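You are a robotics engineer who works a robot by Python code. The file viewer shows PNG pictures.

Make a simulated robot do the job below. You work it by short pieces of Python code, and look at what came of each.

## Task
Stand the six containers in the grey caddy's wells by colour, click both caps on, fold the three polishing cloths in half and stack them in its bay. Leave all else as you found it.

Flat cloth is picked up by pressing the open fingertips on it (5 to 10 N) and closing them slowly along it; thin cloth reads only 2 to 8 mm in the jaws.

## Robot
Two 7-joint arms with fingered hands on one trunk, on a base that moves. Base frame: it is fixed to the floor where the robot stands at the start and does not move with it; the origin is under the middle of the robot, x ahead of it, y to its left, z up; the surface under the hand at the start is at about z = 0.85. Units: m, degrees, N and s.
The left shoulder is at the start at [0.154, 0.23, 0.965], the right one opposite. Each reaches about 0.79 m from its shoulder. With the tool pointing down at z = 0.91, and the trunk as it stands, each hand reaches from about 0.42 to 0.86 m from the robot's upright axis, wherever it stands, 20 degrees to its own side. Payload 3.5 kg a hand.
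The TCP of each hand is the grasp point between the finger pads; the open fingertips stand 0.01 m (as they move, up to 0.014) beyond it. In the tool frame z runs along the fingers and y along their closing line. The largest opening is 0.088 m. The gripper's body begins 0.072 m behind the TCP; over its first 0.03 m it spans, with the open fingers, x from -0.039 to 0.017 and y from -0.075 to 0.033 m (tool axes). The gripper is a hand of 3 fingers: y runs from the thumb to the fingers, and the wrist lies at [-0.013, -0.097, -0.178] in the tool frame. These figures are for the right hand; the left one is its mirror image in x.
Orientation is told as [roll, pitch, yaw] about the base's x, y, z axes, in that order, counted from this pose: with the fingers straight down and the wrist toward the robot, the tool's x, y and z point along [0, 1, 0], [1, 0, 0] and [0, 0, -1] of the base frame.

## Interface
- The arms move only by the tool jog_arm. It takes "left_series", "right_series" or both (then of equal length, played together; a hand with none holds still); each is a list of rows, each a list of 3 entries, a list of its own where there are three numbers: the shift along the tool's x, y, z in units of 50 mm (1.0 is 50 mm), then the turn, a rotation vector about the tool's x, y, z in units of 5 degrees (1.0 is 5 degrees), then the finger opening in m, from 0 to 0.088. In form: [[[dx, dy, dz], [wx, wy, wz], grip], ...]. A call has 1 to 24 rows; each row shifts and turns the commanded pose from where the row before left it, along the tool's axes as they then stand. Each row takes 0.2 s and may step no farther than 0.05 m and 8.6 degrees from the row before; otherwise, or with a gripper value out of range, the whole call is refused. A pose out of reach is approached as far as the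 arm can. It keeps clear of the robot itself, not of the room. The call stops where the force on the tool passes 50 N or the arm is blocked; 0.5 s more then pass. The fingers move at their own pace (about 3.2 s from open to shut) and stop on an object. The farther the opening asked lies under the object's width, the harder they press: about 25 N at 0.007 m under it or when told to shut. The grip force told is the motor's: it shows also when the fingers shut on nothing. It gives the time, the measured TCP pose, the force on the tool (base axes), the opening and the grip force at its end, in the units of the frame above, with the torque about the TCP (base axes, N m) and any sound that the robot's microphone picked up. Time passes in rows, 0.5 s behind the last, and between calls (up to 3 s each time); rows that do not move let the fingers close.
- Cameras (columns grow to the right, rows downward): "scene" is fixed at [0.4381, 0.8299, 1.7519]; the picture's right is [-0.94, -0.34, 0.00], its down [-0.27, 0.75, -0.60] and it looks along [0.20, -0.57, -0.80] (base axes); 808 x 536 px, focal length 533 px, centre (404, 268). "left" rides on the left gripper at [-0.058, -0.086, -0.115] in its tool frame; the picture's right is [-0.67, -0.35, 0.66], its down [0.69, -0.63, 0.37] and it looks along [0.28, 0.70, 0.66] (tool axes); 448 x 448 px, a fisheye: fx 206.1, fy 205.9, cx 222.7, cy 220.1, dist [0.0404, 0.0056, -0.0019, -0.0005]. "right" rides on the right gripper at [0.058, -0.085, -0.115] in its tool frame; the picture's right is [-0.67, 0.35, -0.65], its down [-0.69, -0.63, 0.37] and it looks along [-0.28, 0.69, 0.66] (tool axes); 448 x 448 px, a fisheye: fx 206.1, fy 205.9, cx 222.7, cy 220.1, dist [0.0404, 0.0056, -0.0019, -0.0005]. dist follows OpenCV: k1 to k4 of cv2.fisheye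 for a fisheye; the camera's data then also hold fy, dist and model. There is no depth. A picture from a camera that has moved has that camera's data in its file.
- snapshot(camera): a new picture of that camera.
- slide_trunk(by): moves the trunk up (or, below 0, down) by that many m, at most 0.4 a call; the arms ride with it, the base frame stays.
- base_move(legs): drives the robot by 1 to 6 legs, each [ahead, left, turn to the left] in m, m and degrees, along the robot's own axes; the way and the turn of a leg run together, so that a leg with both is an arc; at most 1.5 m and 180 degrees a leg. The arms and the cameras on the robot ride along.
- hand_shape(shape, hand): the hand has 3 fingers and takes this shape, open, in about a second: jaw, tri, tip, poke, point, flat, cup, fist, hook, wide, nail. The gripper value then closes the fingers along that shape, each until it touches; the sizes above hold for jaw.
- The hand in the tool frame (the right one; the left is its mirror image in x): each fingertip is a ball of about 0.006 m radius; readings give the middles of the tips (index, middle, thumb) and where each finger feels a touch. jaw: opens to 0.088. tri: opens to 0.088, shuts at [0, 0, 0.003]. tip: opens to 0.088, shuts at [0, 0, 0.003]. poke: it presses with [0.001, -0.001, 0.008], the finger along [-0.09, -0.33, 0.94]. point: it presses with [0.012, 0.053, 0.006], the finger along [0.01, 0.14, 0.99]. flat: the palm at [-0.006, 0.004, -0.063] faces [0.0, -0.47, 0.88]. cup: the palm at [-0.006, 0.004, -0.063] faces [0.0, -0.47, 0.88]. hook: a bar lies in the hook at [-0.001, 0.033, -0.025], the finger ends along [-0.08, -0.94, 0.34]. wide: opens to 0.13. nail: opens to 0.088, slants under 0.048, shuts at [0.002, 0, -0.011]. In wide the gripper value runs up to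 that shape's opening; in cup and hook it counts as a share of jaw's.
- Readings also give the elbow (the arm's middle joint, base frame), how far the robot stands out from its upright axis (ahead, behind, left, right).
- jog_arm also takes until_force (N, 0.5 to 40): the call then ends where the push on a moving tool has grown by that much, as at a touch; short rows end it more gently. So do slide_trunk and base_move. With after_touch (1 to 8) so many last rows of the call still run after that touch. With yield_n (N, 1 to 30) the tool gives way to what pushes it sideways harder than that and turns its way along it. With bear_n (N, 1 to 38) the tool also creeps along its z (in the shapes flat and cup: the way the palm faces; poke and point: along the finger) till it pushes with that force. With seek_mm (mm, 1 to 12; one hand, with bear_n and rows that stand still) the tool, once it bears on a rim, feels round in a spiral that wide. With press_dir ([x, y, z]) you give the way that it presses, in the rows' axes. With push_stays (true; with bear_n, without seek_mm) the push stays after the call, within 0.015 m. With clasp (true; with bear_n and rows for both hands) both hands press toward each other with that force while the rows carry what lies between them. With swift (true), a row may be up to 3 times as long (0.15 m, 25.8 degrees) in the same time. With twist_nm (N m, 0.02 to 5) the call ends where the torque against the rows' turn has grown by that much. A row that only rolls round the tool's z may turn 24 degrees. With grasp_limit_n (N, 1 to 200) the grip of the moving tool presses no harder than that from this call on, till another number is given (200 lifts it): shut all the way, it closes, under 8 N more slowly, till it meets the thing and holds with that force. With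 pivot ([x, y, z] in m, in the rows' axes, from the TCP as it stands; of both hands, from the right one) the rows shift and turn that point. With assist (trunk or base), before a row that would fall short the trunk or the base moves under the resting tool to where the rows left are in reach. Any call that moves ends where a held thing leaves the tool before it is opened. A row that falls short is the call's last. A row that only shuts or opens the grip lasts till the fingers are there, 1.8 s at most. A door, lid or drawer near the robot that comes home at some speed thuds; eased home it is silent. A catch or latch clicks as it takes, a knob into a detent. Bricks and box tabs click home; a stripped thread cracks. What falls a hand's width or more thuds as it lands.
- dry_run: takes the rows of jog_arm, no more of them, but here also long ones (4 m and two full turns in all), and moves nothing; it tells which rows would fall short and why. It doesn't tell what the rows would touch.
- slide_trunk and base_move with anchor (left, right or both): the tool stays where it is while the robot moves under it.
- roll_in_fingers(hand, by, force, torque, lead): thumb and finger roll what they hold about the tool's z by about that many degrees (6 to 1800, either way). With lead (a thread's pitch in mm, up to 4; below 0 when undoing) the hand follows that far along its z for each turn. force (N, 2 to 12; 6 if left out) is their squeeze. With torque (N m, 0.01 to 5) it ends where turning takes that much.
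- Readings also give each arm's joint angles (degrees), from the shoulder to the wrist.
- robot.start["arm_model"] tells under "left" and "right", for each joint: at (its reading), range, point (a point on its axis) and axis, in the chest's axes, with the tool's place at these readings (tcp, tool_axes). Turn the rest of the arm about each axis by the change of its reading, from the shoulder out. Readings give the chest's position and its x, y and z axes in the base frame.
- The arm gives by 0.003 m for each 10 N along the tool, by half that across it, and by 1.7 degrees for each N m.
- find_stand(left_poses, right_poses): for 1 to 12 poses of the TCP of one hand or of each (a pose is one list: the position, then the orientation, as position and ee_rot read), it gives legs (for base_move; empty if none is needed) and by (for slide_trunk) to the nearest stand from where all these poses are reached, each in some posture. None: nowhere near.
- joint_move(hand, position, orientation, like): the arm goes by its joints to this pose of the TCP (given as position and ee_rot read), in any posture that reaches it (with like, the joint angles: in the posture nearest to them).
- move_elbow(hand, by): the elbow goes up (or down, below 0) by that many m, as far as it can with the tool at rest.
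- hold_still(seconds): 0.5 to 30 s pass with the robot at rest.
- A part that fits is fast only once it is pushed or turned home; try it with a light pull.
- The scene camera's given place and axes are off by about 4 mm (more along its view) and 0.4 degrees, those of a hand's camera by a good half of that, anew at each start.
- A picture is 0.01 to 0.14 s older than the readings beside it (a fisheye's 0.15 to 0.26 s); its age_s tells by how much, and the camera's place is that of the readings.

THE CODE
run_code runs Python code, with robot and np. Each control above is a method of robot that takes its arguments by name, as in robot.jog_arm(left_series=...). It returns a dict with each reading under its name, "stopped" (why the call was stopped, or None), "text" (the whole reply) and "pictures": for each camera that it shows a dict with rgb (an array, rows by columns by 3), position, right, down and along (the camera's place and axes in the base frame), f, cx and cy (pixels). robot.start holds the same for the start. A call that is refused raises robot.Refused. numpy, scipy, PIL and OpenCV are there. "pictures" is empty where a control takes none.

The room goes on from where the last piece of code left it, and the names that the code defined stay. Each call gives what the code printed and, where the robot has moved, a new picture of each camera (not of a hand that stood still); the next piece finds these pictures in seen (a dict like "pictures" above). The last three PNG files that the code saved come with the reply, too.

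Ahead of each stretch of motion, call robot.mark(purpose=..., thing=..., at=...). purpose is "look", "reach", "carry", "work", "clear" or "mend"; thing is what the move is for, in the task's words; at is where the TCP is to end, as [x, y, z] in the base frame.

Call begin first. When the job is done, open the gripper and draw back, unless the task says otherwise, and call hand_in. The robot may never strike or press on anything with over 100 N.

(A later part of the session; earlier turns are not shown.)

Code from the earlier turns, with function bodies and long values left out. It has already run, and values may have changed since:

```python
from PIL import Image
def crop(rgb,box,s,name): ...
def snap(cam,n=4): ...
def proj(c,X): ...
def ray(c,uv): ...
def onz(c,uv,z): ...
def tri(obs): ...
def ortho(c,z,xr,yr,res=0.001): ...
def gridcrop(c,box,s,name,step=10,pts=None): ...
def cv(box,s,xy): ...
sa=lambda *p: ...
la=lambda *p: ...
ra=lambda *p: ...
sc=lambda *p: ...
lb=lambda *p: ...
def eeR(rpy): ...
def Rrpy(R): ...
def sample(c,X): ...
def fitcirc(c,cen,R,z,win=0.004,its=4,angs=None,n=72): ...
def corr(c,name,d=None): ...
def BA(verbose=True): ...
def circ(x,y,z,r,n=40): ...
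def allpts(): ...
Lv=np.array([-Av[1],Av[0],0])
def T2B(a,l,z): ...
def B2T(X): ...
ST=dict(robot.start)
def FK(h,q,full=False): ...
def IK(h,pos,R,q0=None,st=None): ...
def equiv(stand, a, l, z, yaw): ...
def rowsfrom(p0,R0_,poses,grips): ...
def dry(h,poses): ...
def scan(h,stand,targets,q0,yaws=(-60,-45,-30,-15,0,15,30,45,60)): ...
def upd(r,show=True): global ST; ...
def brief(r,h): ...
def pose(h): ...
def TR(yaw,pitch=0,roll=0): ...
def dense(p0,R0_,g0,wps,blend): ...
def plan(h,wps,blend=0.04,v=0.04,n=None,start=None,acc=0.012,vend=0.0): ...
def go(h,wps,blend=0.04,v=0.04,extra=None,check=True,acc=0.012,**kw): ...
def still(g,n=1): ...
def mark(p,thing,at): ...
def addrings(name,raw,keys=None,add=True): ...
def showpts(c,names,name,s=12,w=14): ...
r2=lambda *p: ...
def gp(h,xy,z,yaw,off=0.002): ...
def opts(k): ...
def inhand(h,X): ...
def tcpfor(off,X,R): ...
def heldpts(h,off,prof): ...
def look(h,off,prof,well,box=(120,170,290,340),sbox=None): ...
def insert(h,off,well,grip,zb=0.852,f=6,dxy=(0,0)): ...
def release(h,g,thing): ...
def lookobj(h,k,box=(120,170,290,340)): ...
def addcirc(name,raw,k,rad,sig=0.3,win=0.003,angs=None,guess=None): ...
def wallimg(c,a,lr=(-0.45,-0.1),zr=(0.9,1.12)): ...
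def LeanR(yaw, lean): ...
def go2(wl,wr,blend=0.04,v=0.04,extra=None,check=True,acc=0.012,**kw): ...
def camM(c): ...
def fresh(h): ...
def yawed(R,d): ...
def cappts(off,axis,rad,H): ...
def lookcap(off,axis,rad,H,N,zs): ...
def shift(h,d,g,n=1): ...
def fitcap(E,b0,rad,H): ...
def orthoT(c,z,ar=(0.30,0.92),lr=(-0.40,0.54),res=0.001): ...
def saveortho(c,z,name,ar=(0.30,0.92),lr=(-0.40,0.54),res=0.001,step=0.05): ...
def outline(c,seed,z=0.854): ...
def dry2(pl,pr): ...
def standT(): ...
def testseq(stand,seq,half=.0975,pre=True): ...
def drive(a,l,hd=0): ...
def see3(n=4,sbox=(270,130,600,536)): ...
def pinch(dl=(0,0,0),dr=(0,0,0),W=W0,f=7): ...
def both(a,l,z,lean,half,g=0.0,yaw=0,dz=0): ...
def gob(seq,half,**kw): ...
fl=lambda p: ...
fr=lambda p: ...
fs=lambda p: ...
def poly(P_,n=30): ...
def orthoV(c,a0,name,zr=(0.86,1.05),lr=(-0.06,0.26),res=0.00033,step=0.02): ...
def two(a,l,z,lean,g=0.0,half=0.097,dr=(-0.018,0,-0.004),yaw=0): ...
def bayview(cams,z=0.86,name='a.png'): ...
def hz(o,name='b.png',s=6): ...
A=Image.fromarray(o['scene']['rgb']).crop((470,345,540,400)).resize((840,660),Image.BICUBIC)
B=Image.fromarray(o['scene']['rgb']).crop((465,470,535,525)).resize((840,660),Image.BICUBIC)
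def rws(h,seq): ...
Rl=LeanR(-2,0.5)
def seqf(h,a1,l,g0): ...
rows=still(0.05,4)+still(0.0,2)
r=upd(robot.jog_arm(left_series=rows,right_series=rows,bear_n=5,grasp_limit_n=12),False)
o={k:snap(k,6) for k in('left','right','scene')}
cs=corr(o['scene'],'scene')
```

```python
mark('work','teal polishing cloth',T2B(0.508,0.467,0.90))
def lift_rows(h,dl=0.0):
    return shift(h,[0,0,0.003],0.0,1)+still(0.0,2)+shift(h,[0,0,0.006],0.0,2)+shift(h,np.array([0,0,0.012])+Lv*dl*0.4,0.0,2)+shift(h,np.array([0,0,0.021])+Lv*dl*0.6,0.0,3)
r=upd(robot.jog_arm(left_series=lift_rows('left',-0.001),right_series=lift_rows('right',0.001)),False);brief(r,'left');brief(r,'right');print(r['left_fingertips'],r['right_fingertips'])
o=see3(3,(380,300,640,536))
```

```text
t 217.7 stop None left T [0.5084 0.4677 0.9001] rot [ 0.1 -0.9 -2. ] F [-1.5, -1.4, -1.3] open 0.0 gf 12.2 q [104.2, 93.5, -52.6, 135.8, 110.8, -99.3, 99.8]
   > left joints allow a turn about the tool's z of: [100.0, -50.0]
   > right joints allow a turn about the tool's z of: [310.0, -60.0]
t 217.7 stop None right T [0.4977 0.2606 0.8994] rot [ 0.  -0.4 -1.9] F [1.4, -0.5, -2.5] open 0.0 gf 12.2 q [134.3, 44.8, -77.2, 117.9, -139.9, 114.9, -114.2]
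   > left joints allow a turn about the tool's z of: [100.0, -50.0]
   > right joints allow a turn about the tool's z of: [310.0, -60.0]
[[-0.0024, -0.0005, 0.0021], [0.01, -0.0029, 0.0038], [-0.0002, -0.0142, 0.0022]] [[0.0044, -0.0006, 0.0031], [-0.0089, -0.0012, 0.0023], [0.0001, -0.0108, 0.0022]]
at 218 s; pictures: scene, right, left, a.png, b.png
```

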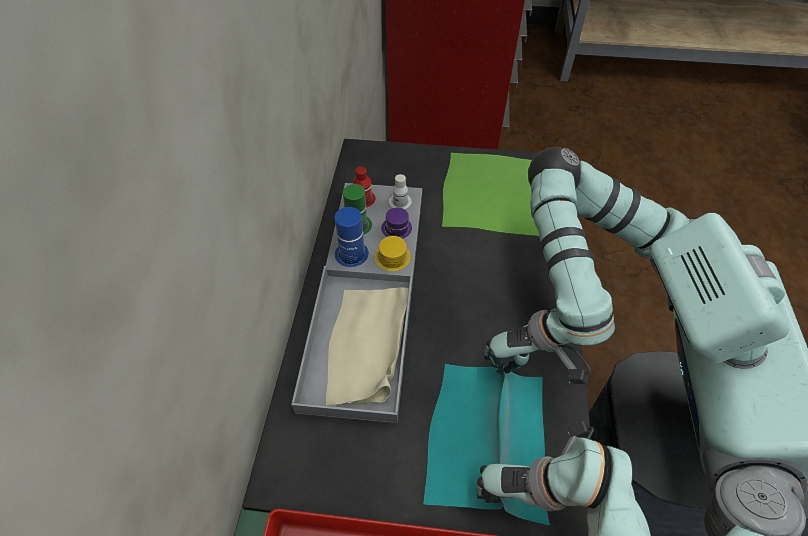

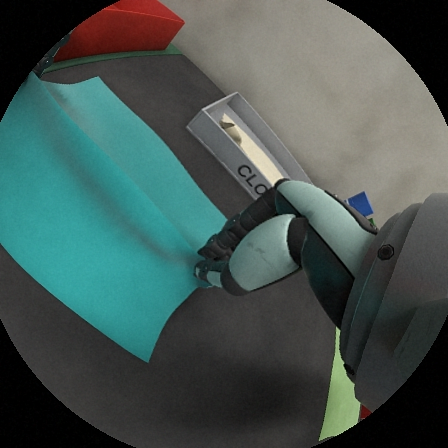

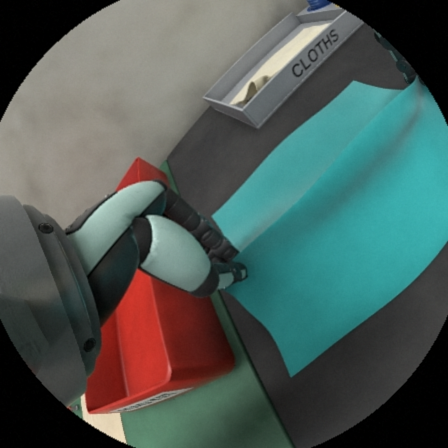

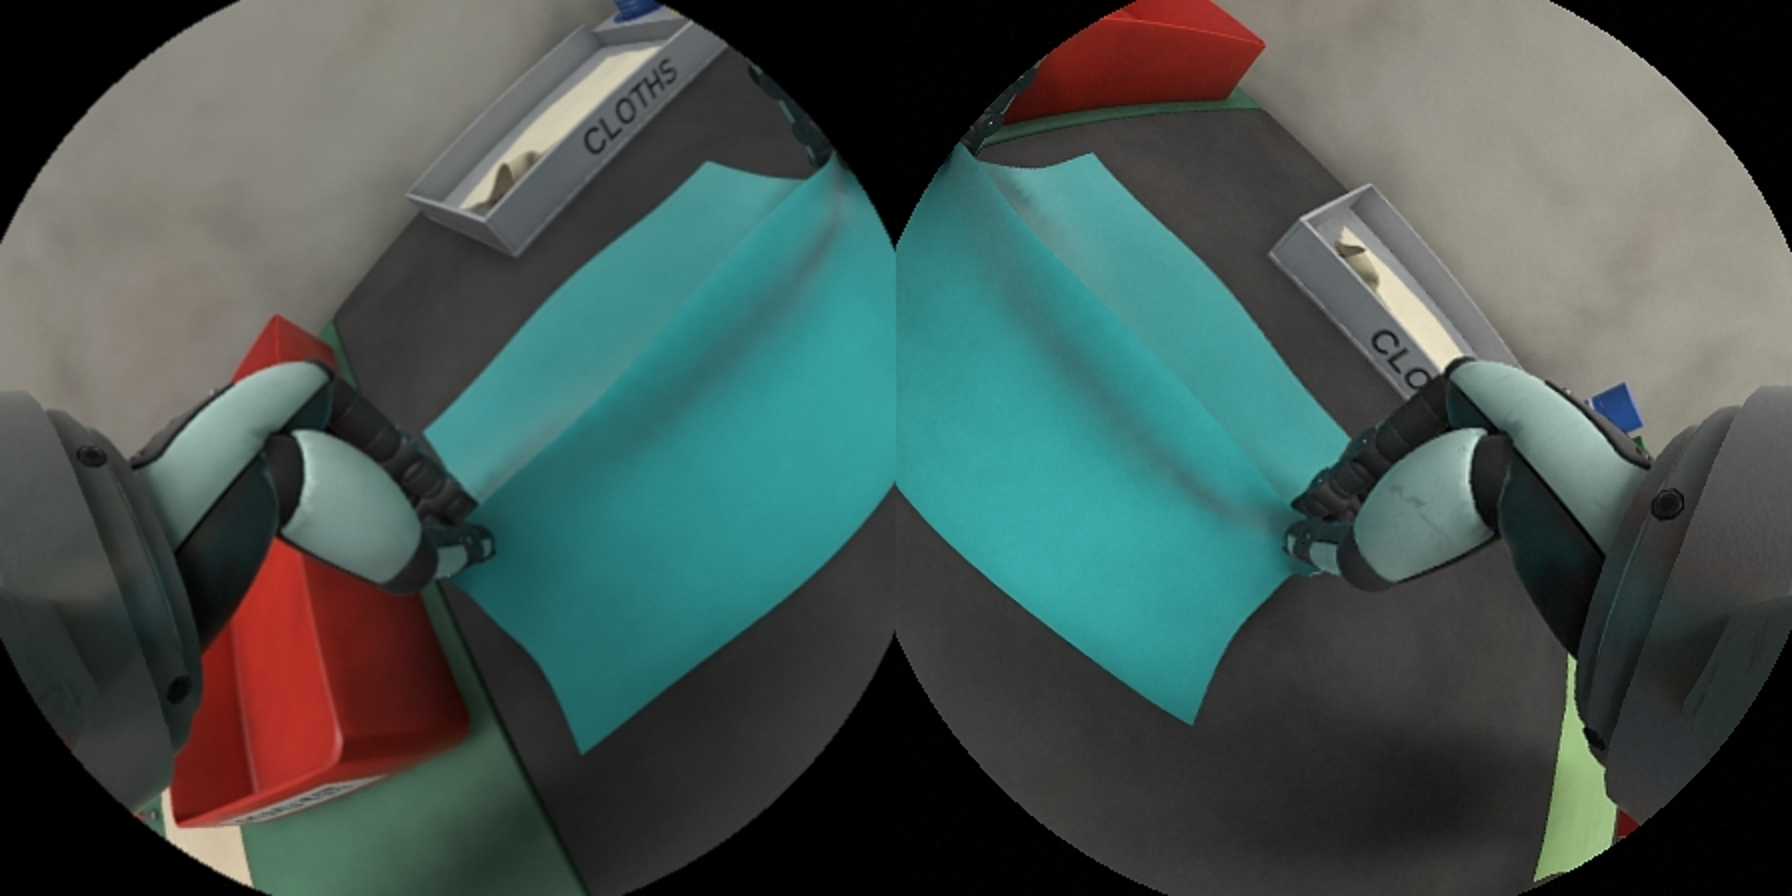

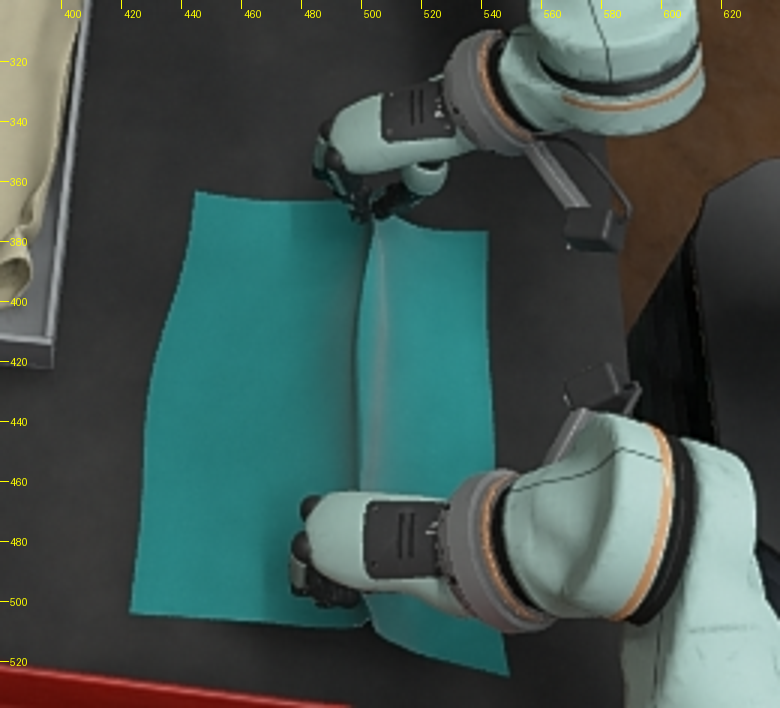

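```python
mark('carry','teal polishing cloth',T2B(0.828,0.311,1.0))
def two(a,l,z,lean,g=0.0,half=0.102,dr=(0,0,0),yaw=0):
    return (T2B(a,l+half,z),LeanR(yaw,lean),g),(T2B(a+dr[0],l-half+dr[1],z+dr[2]),LeanR(yaw,lean),g)
S=[two(0.512,0.364,1.01,3,dr=(-0.006,0,0),yaw=-1),two(0.60,0.26,1.042,8,dr=(-0.003,0,0))]
r=go2([s[0] for s in S],[s[1] for s in S],blend=0.04,v=0.022,acc=0.005)
print(r['left_fingertips'],r['right_fingertips'])
o={k:snap(k,6) for k in('left','right','scene')}
cr=corr(o['right'],'right');cl=corr(o['left'],'left');cs=corr(o['scene'],'scene')
Image.fromarray(np.vstack([np.array(orthoV(c,0.595,None,zr=(0.88,1.07),lr=(0.10,0.42))) for c in(cl,cr)])).save('a.png')
gridcrop(o['scene'],(390,260,520,440),6,'b.png',step=10)
```

```text
t 222.2 stop None left T [0.6005 0.3626 1.0412] rot [-0.1 -8.   0.3] F [0.7, -2.4, 0.2] open 0.0 gf 12.0 q [128.7, 63.4, -58.6, 102.9, 116.0, -120.5, 107.2]
   > left joints allow a turn about the tool's z of: [100.0, -80.0]
   > right joints allow a turn about the tool's z of: [110.0, -30.0]
t 222.2 stop None right T [0.5965 0.1587 1.0415] rot [ 0.  -8.  -0.3] F [0.5, -0.4, -1.7] open 0.0 gf 12.4 q [141.4, 62.1, -75.4, 101.5, -133.4, 108.0, -143.9]
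   > left joints allow a turn about the tool's z of: [100.0, -80.0]
   > right joints allow a turn about the tool's z of: [110.0, -30.0]
   rows 16 err [ 0.0003  0.0007 -0.0008] [-0.0007  0.0006 -0.0005]
[[-0.002, -0.0003, 0.0025], [0.01, -0.0029, 0.0038], [-0.0002, -0.0142, 0.0022]] [[0.0044, -0.0006, 0.0031], [-0.0089, -0.0012, 0.0023], [0.0001, -0.0108, 0.0022]]
at 223 s; pictures: scene, right, left, a.png, b.png
```

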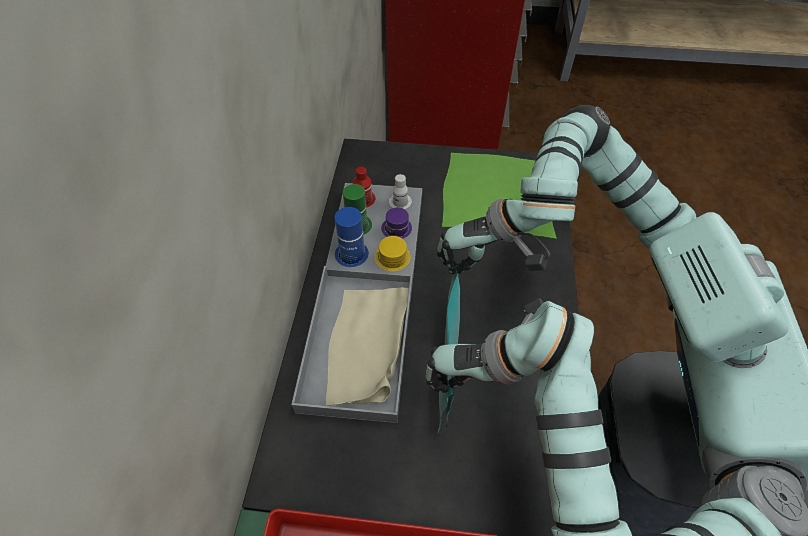

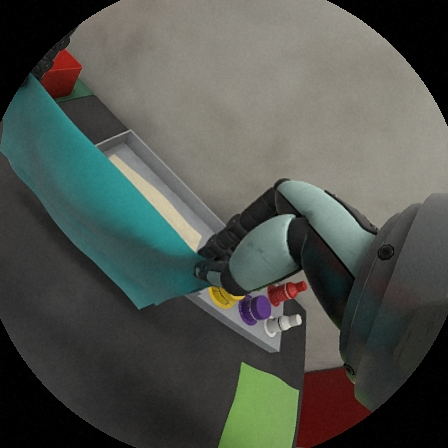

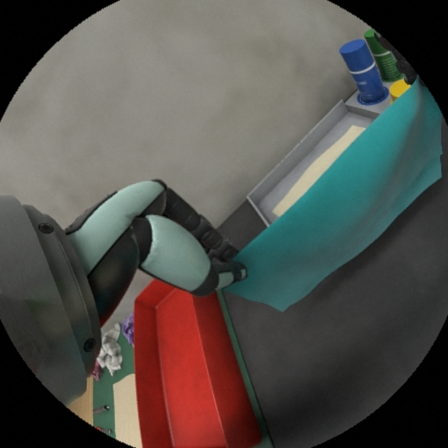

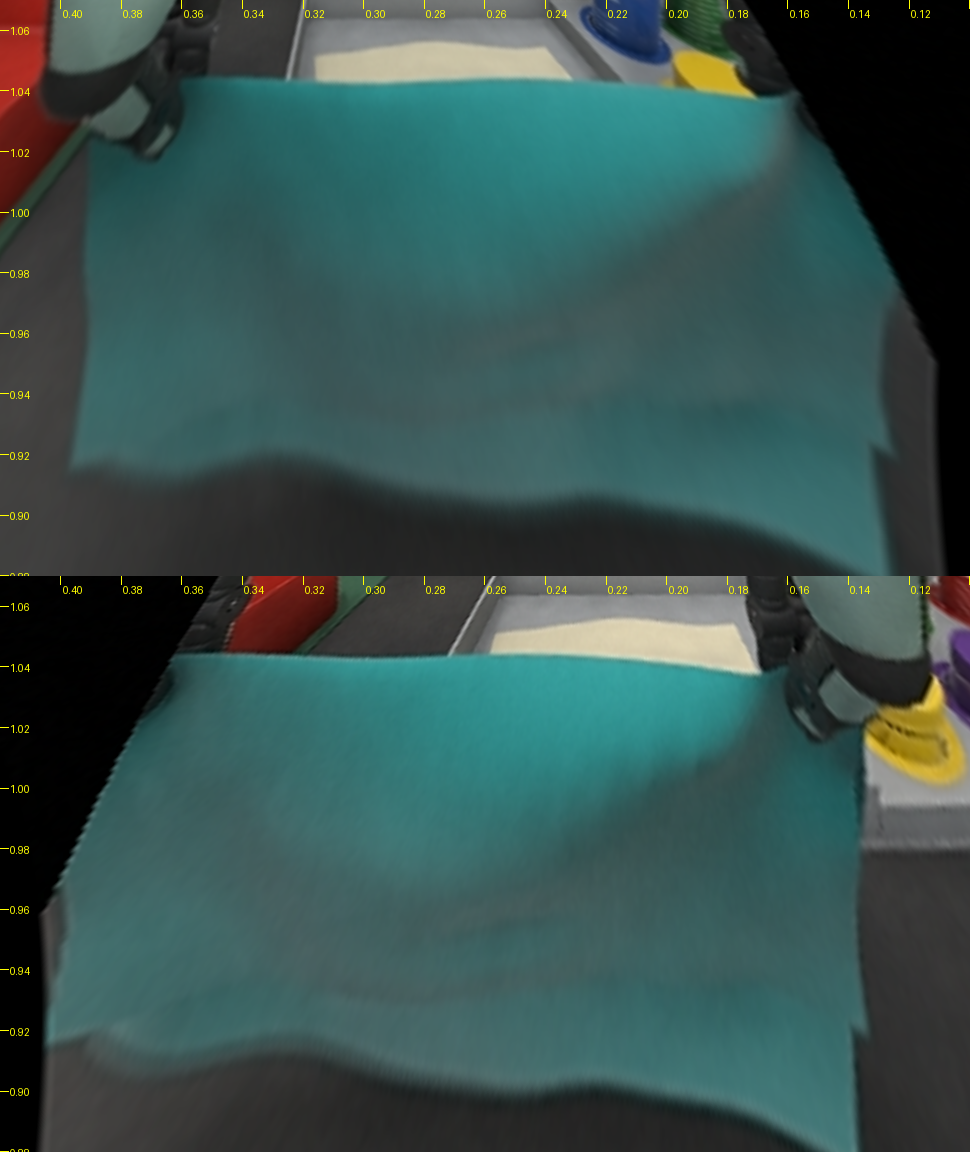

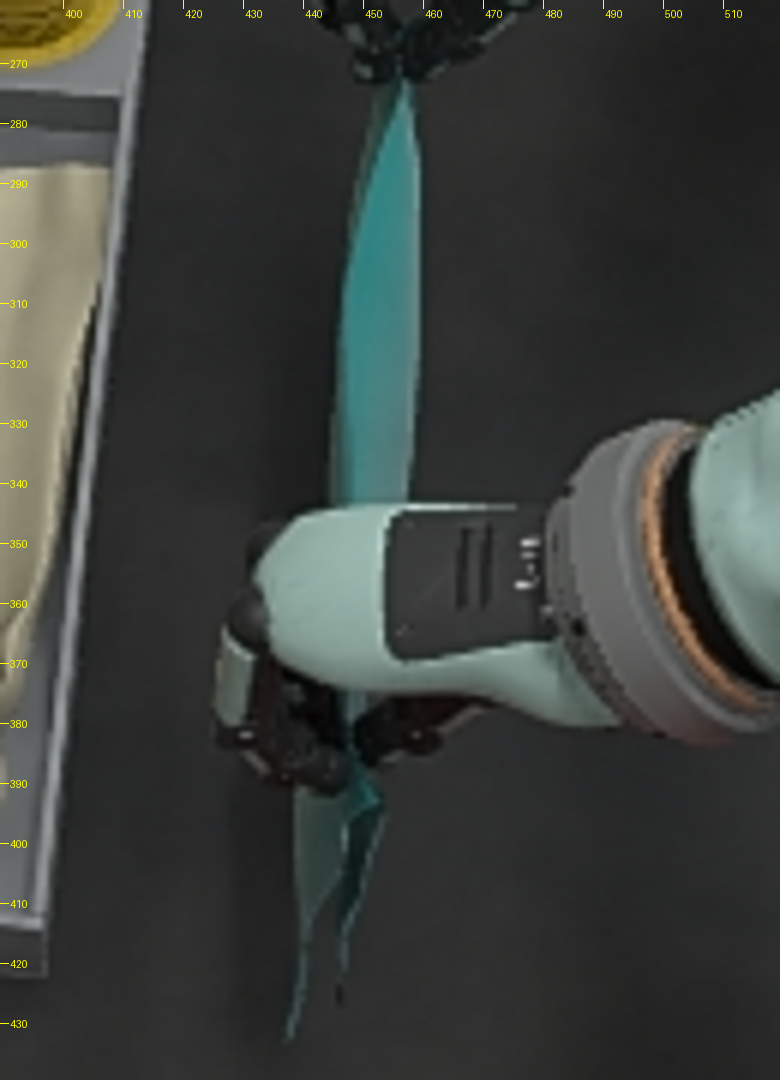

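```python
def enhc(c,g=0.6):
    d=dict(c);d['rgb']=np.clip(255*(c['rgb']/255.)**g,0,255).astype(np.uint8);return d
gridcrop(enhc(o['left']),(390,120,448,200),10,'a.png',step=10)
gridcrop(enhc(o['right']),(120,270,190,320),12,'b.png',step=10)
gridcrop(enhc(o['left']),(220,270,320,320),10,'c.png',step=10)
for nm,a_,b_ in(('near R',(441.5,152),(157,304)),('far R',(441,177),(140,307))):
    X=tri([(cl,a_),(cr,b_)]);print(nm,X[1],B2T(X[0]))
for nm,a_,b_ in(('far L',(437.5,432.5),(282,311)),('near L',(446,427),(282,311))):
    X=tri([(cs,a_),(cl,b_)]);print(nm,X[1],B2T(X[0]))
```

```text
near R [array([-0.2, -0.2]), array([-0.2,  0.2])] [0.5879 0.1411 0.9404]
far R [array([-0.8, -0.8]), array([-0.7,  0.9])] [0.5857 0.1456 0.9043]
far L [array([1.5, 1.2]), array([-0.1, -2.4])] [0.5978 0.3944 0.9174]
near L [array([0., 0.]), array([-0. , -0.1])] [0.5881 0.3888 0.9341]
at 223 s; pictures: a.png, b.png, c.png
```

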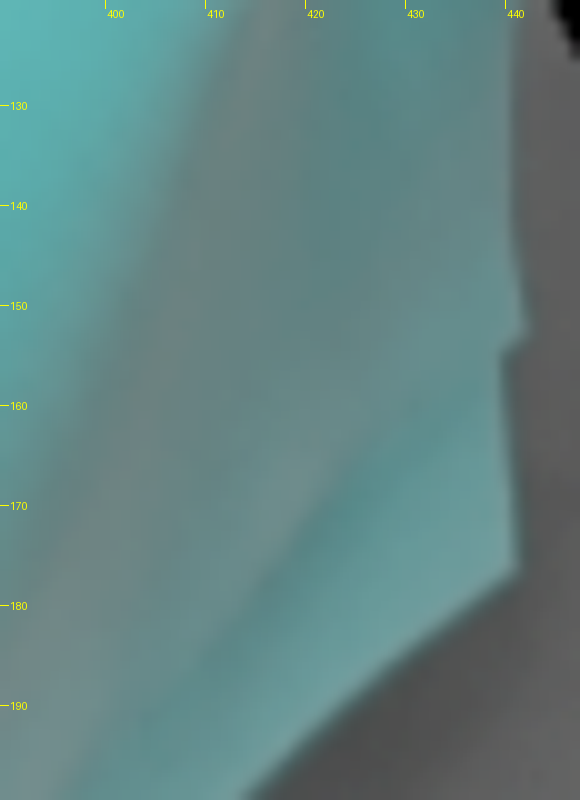

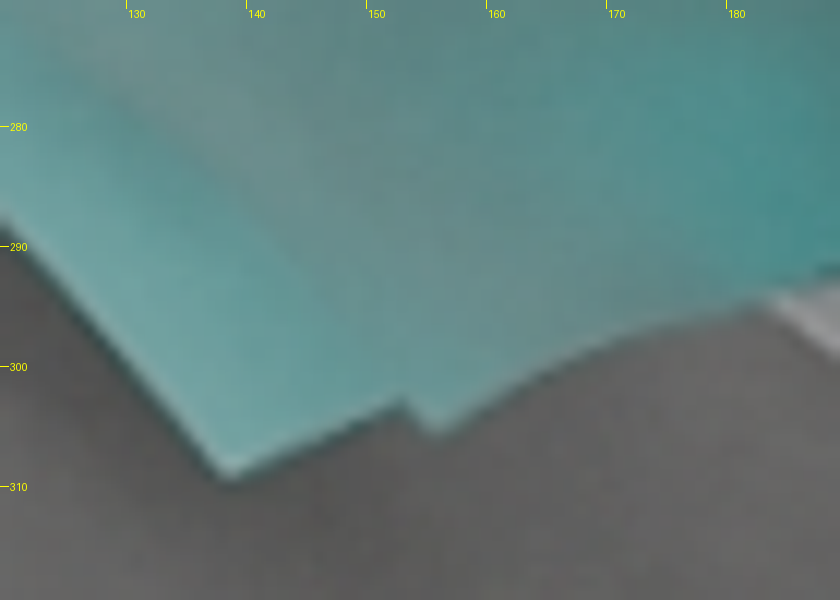

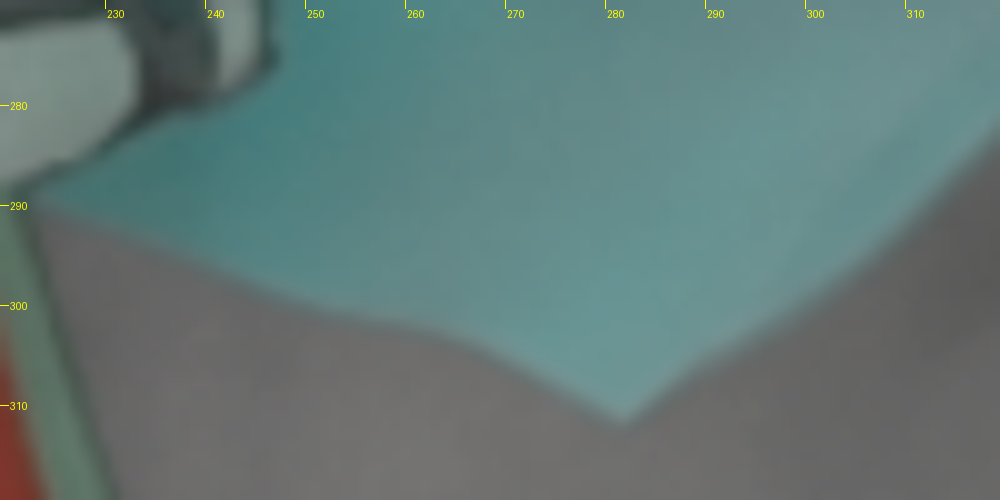

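```python
s_=snap('scene',24)
gridcrop(s_,(315,365,405,420),14,'a.png',step=10)
gridcrop(s_,(330,275,420,330),14,'b.png',step=10)
cs=corr(s_,'scene');saveortho(cs,0.861,'c.png',ar=(0.66,0.87),lr=(0.04,0.38),res=0.00028,step=0.02)
```

```text
at 223 s; pictures: a.png, b.png, c.png
```

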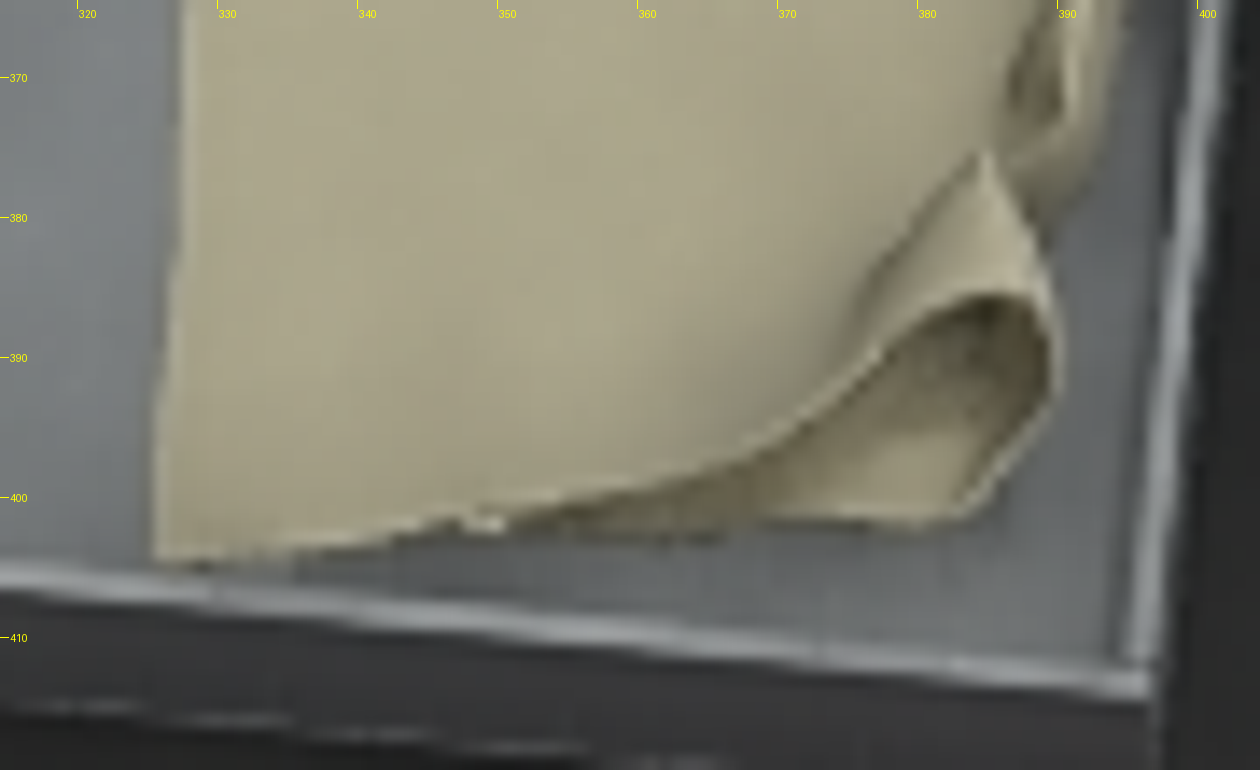

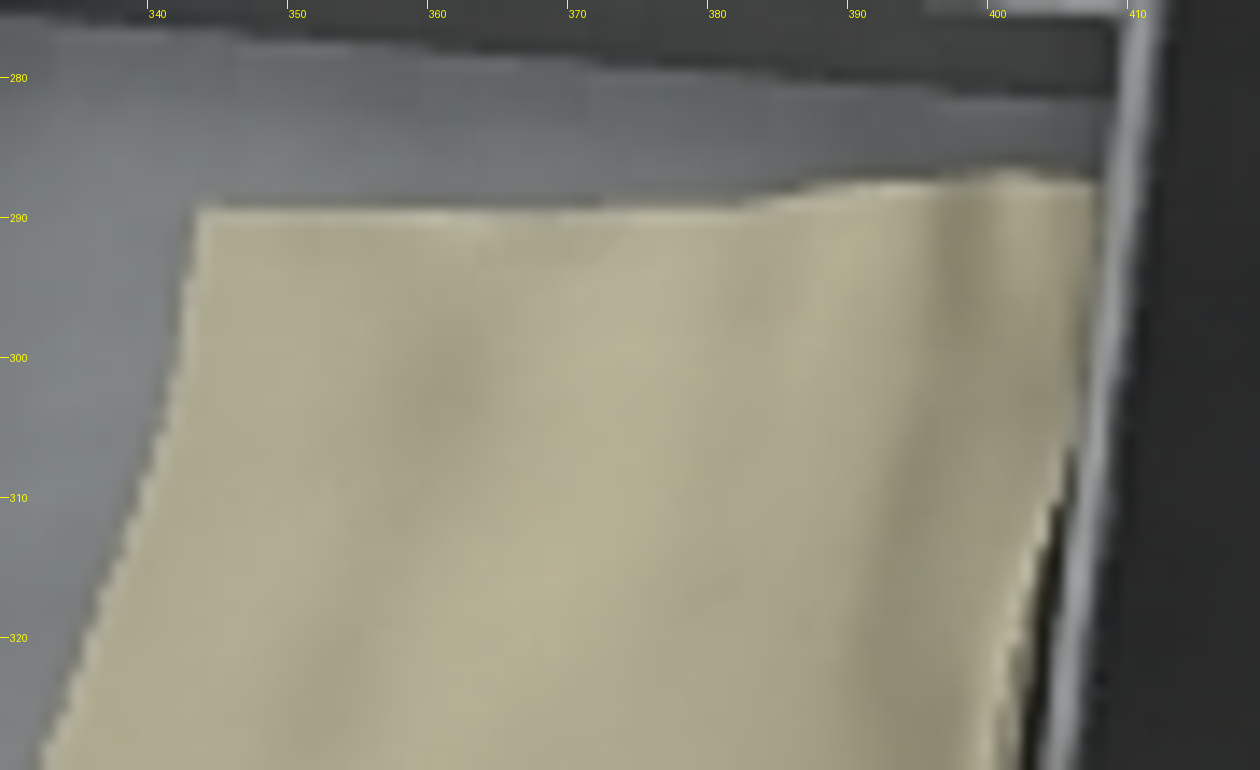

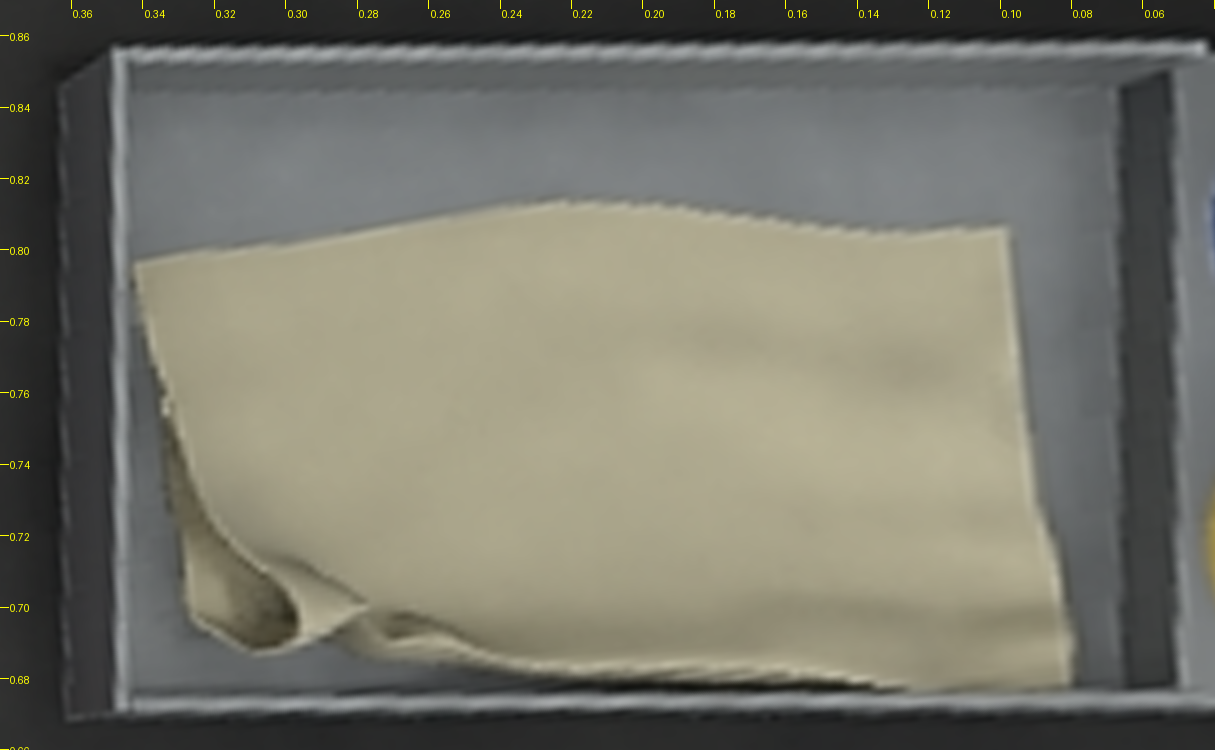

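```python
mark('carry','teal polishing cloth',T2B(0.834,0.305,1.005))
S=[two(0.68,0.210,1.046,10),two(0.79,0.203,1.040,14),two(0.834,0.203,1.005,18)]
r=go2([s[0] for s in S],[s[1] for s in S],blend=0.03,v=0.022,acc=0.004)
print(r['left_fingertips'],r['right_fingertips'])
o=see3(3,(270,200,480,440))
```

```text
t 227.9 stop None left T [0.8335 0.3036 1.0049] rot [  0.3 -17.8  -0.1] F [0.8, -1.1, 1.0] open 0.0 gf 11.9 q [126.3, 27.9, -58.1, 35.5, 73.5, -78.7, 59.0]
   > left joints allow a turn about the tool's z of: [30.0, -20.0]
   > right joints allow a turn about the tool's z of: [30.0, 0.0]
t 227.9 stop None right T [0.8348 0.1021 1.0063] rot [  0.3 -17.9   0.1] F [-0.9, -0.5, -0.9] open 0.0 gf 11.5 q [127.5, 43.3, -74.1, 46.7, -131.5, 71.4, -163.1]
   > left joints allow a turn about the tool's z of: [30.0, -20.0]
   > right joints allow a turn about the tool's z of: [30.0, 0.0]
   rows 18 err [-0.0001 -0.0015 -0.0001] [0.0005 0.0012 0.0013]
[[-0.0017, -0.0013, 0.0022], [0.01, -0.0029, 0.0038], [-0.0002, -0.0142, 0.0022]] [[0.0044, -0.0006, 0.0031], [-0.0089, -0.0012, 0.0023], [0.0001, -0.0108, 0.0022]]
at 228 s; pictures: scene, right, left, a.png, b.png
```

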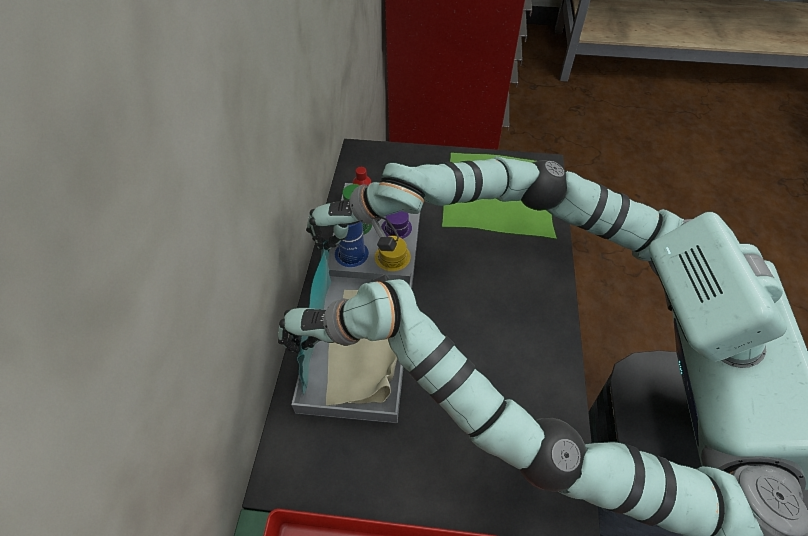

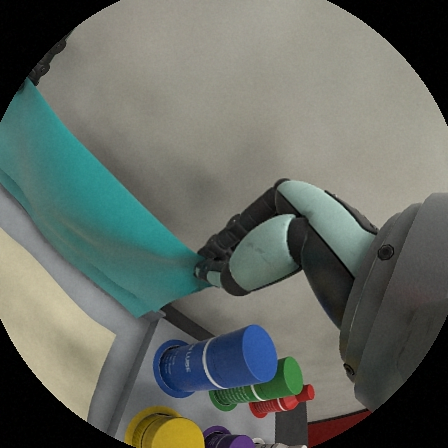

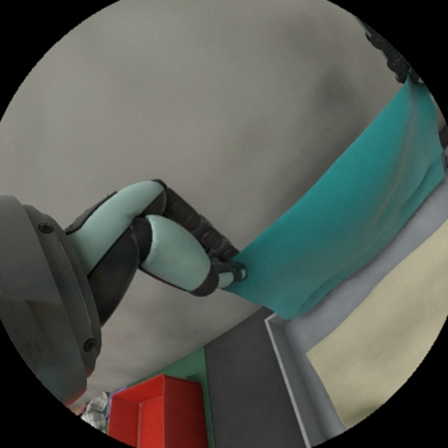

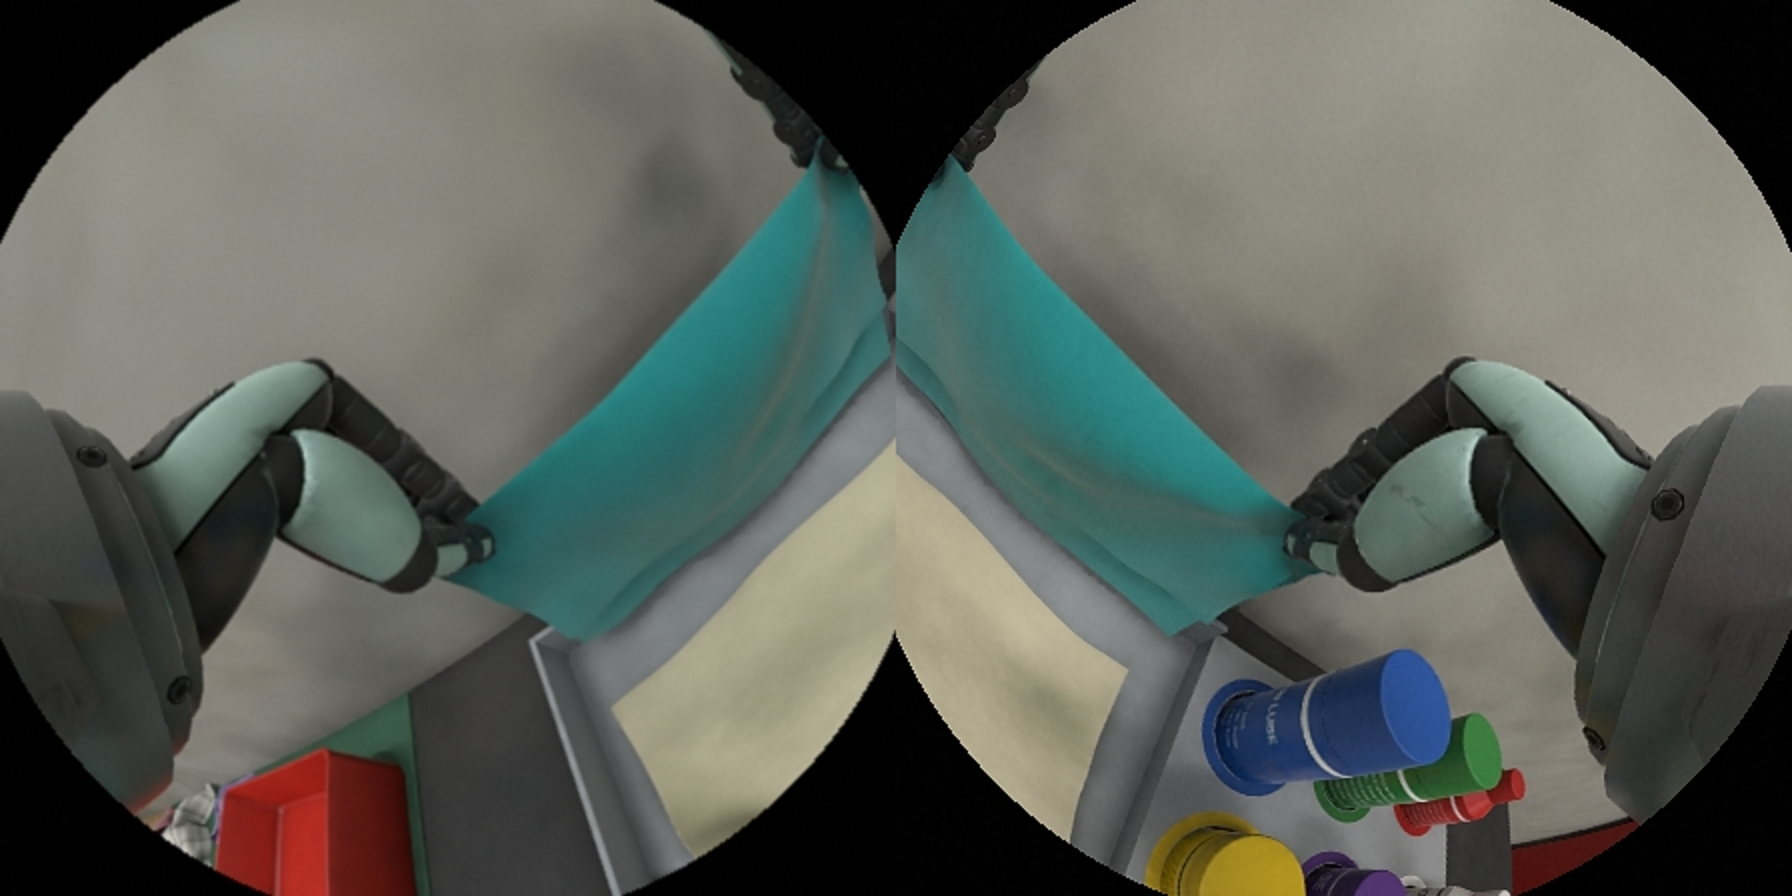

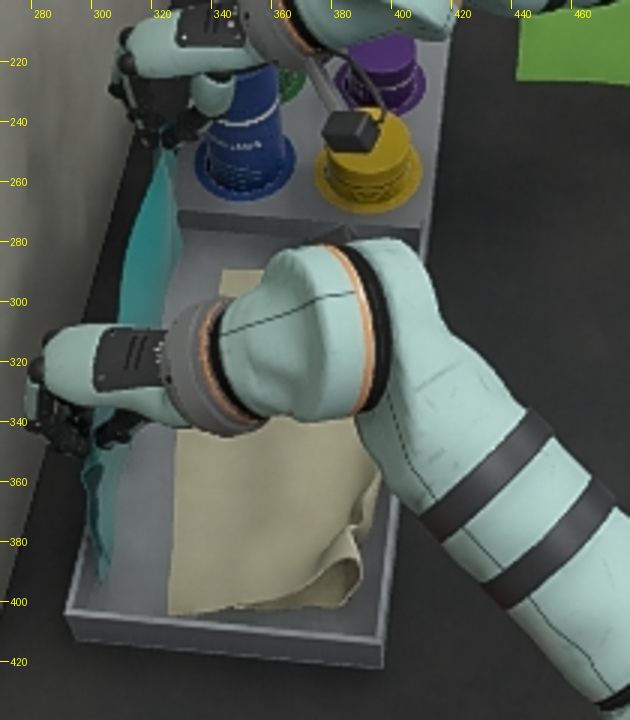

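```python
mark('carry','teal polishing cloth',T2B(0.710,0.306,0.903))
H=0.103
S=[two(0.830,0.203,0.986,18,half=H),two(0.816,0.203,0.966,16,half=H),two(0.786,0.203,0.957,14,half=H),two(0.753,0.203,0.941,11,half=H),two(0.727,0.203,0.920,9,half=H),two(0.710,0.203,0.904,8,half=H)]
r=go2([s[0] for s in S],[s[1] for s in S],blend=0.008,v=0.011,acc=0.004)
print(r['left_fingertips'],r['right_fingertips'])
o=see3(6,(270,200,480,440))
cr=corr(o['right'],'right');cl=corr(o['left'],'left');cs=corr(o['scene'],'scene');bayview([cs,cl],0.864,'c.png')
```

```text
t 233.0 stop None left T [0.7106 0.3062 0.9031] rot [ 0.  -7.9 -0.1] F [0.2, -0.8, -0.2] open 0.0 gf 12.1 q [112.4, 46.3, -60.9, 86.5, 85.7, -101.7, 94.7]
   > left joints allow a turn about the tool's z of: [100.0, -80.0]
   > right joints allow a turn about the tool's z of: [110.0, -30.0]
t 233.0 stop None right T [0.7104 0.0993 0.9029] rot [-0.1 -8.1  0.5] F [1.9, -0.1, -0.5] open 0.0 gf 11.6 q [119.4, 62.8, -76.6, 93.1, -138.7, 83.9, -142.1]
   > left joints allow a turn about the tool's z of: [100.0, -80.0]
   > right joints allow a turn about the tool's z of: [110.0, -30.0]
   rows 18 err [ 0.0005  0.0003 -0.0009] [ 0.0005 -0.0005 -0.0011]
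[[-0.0017, -0.0002, 0.0019], [0.01, -0.0029, 0.0038], [-0.0002, -0.0142, 0.0022]] [[0.0044, -0.0006, 0.0031], [-0.0089, -0.0012, 0.0023], [0.0001, -0.0108, 0.0022]]
at 233 s; pictures: scene, right, left, a.png, b.png, c.png
```

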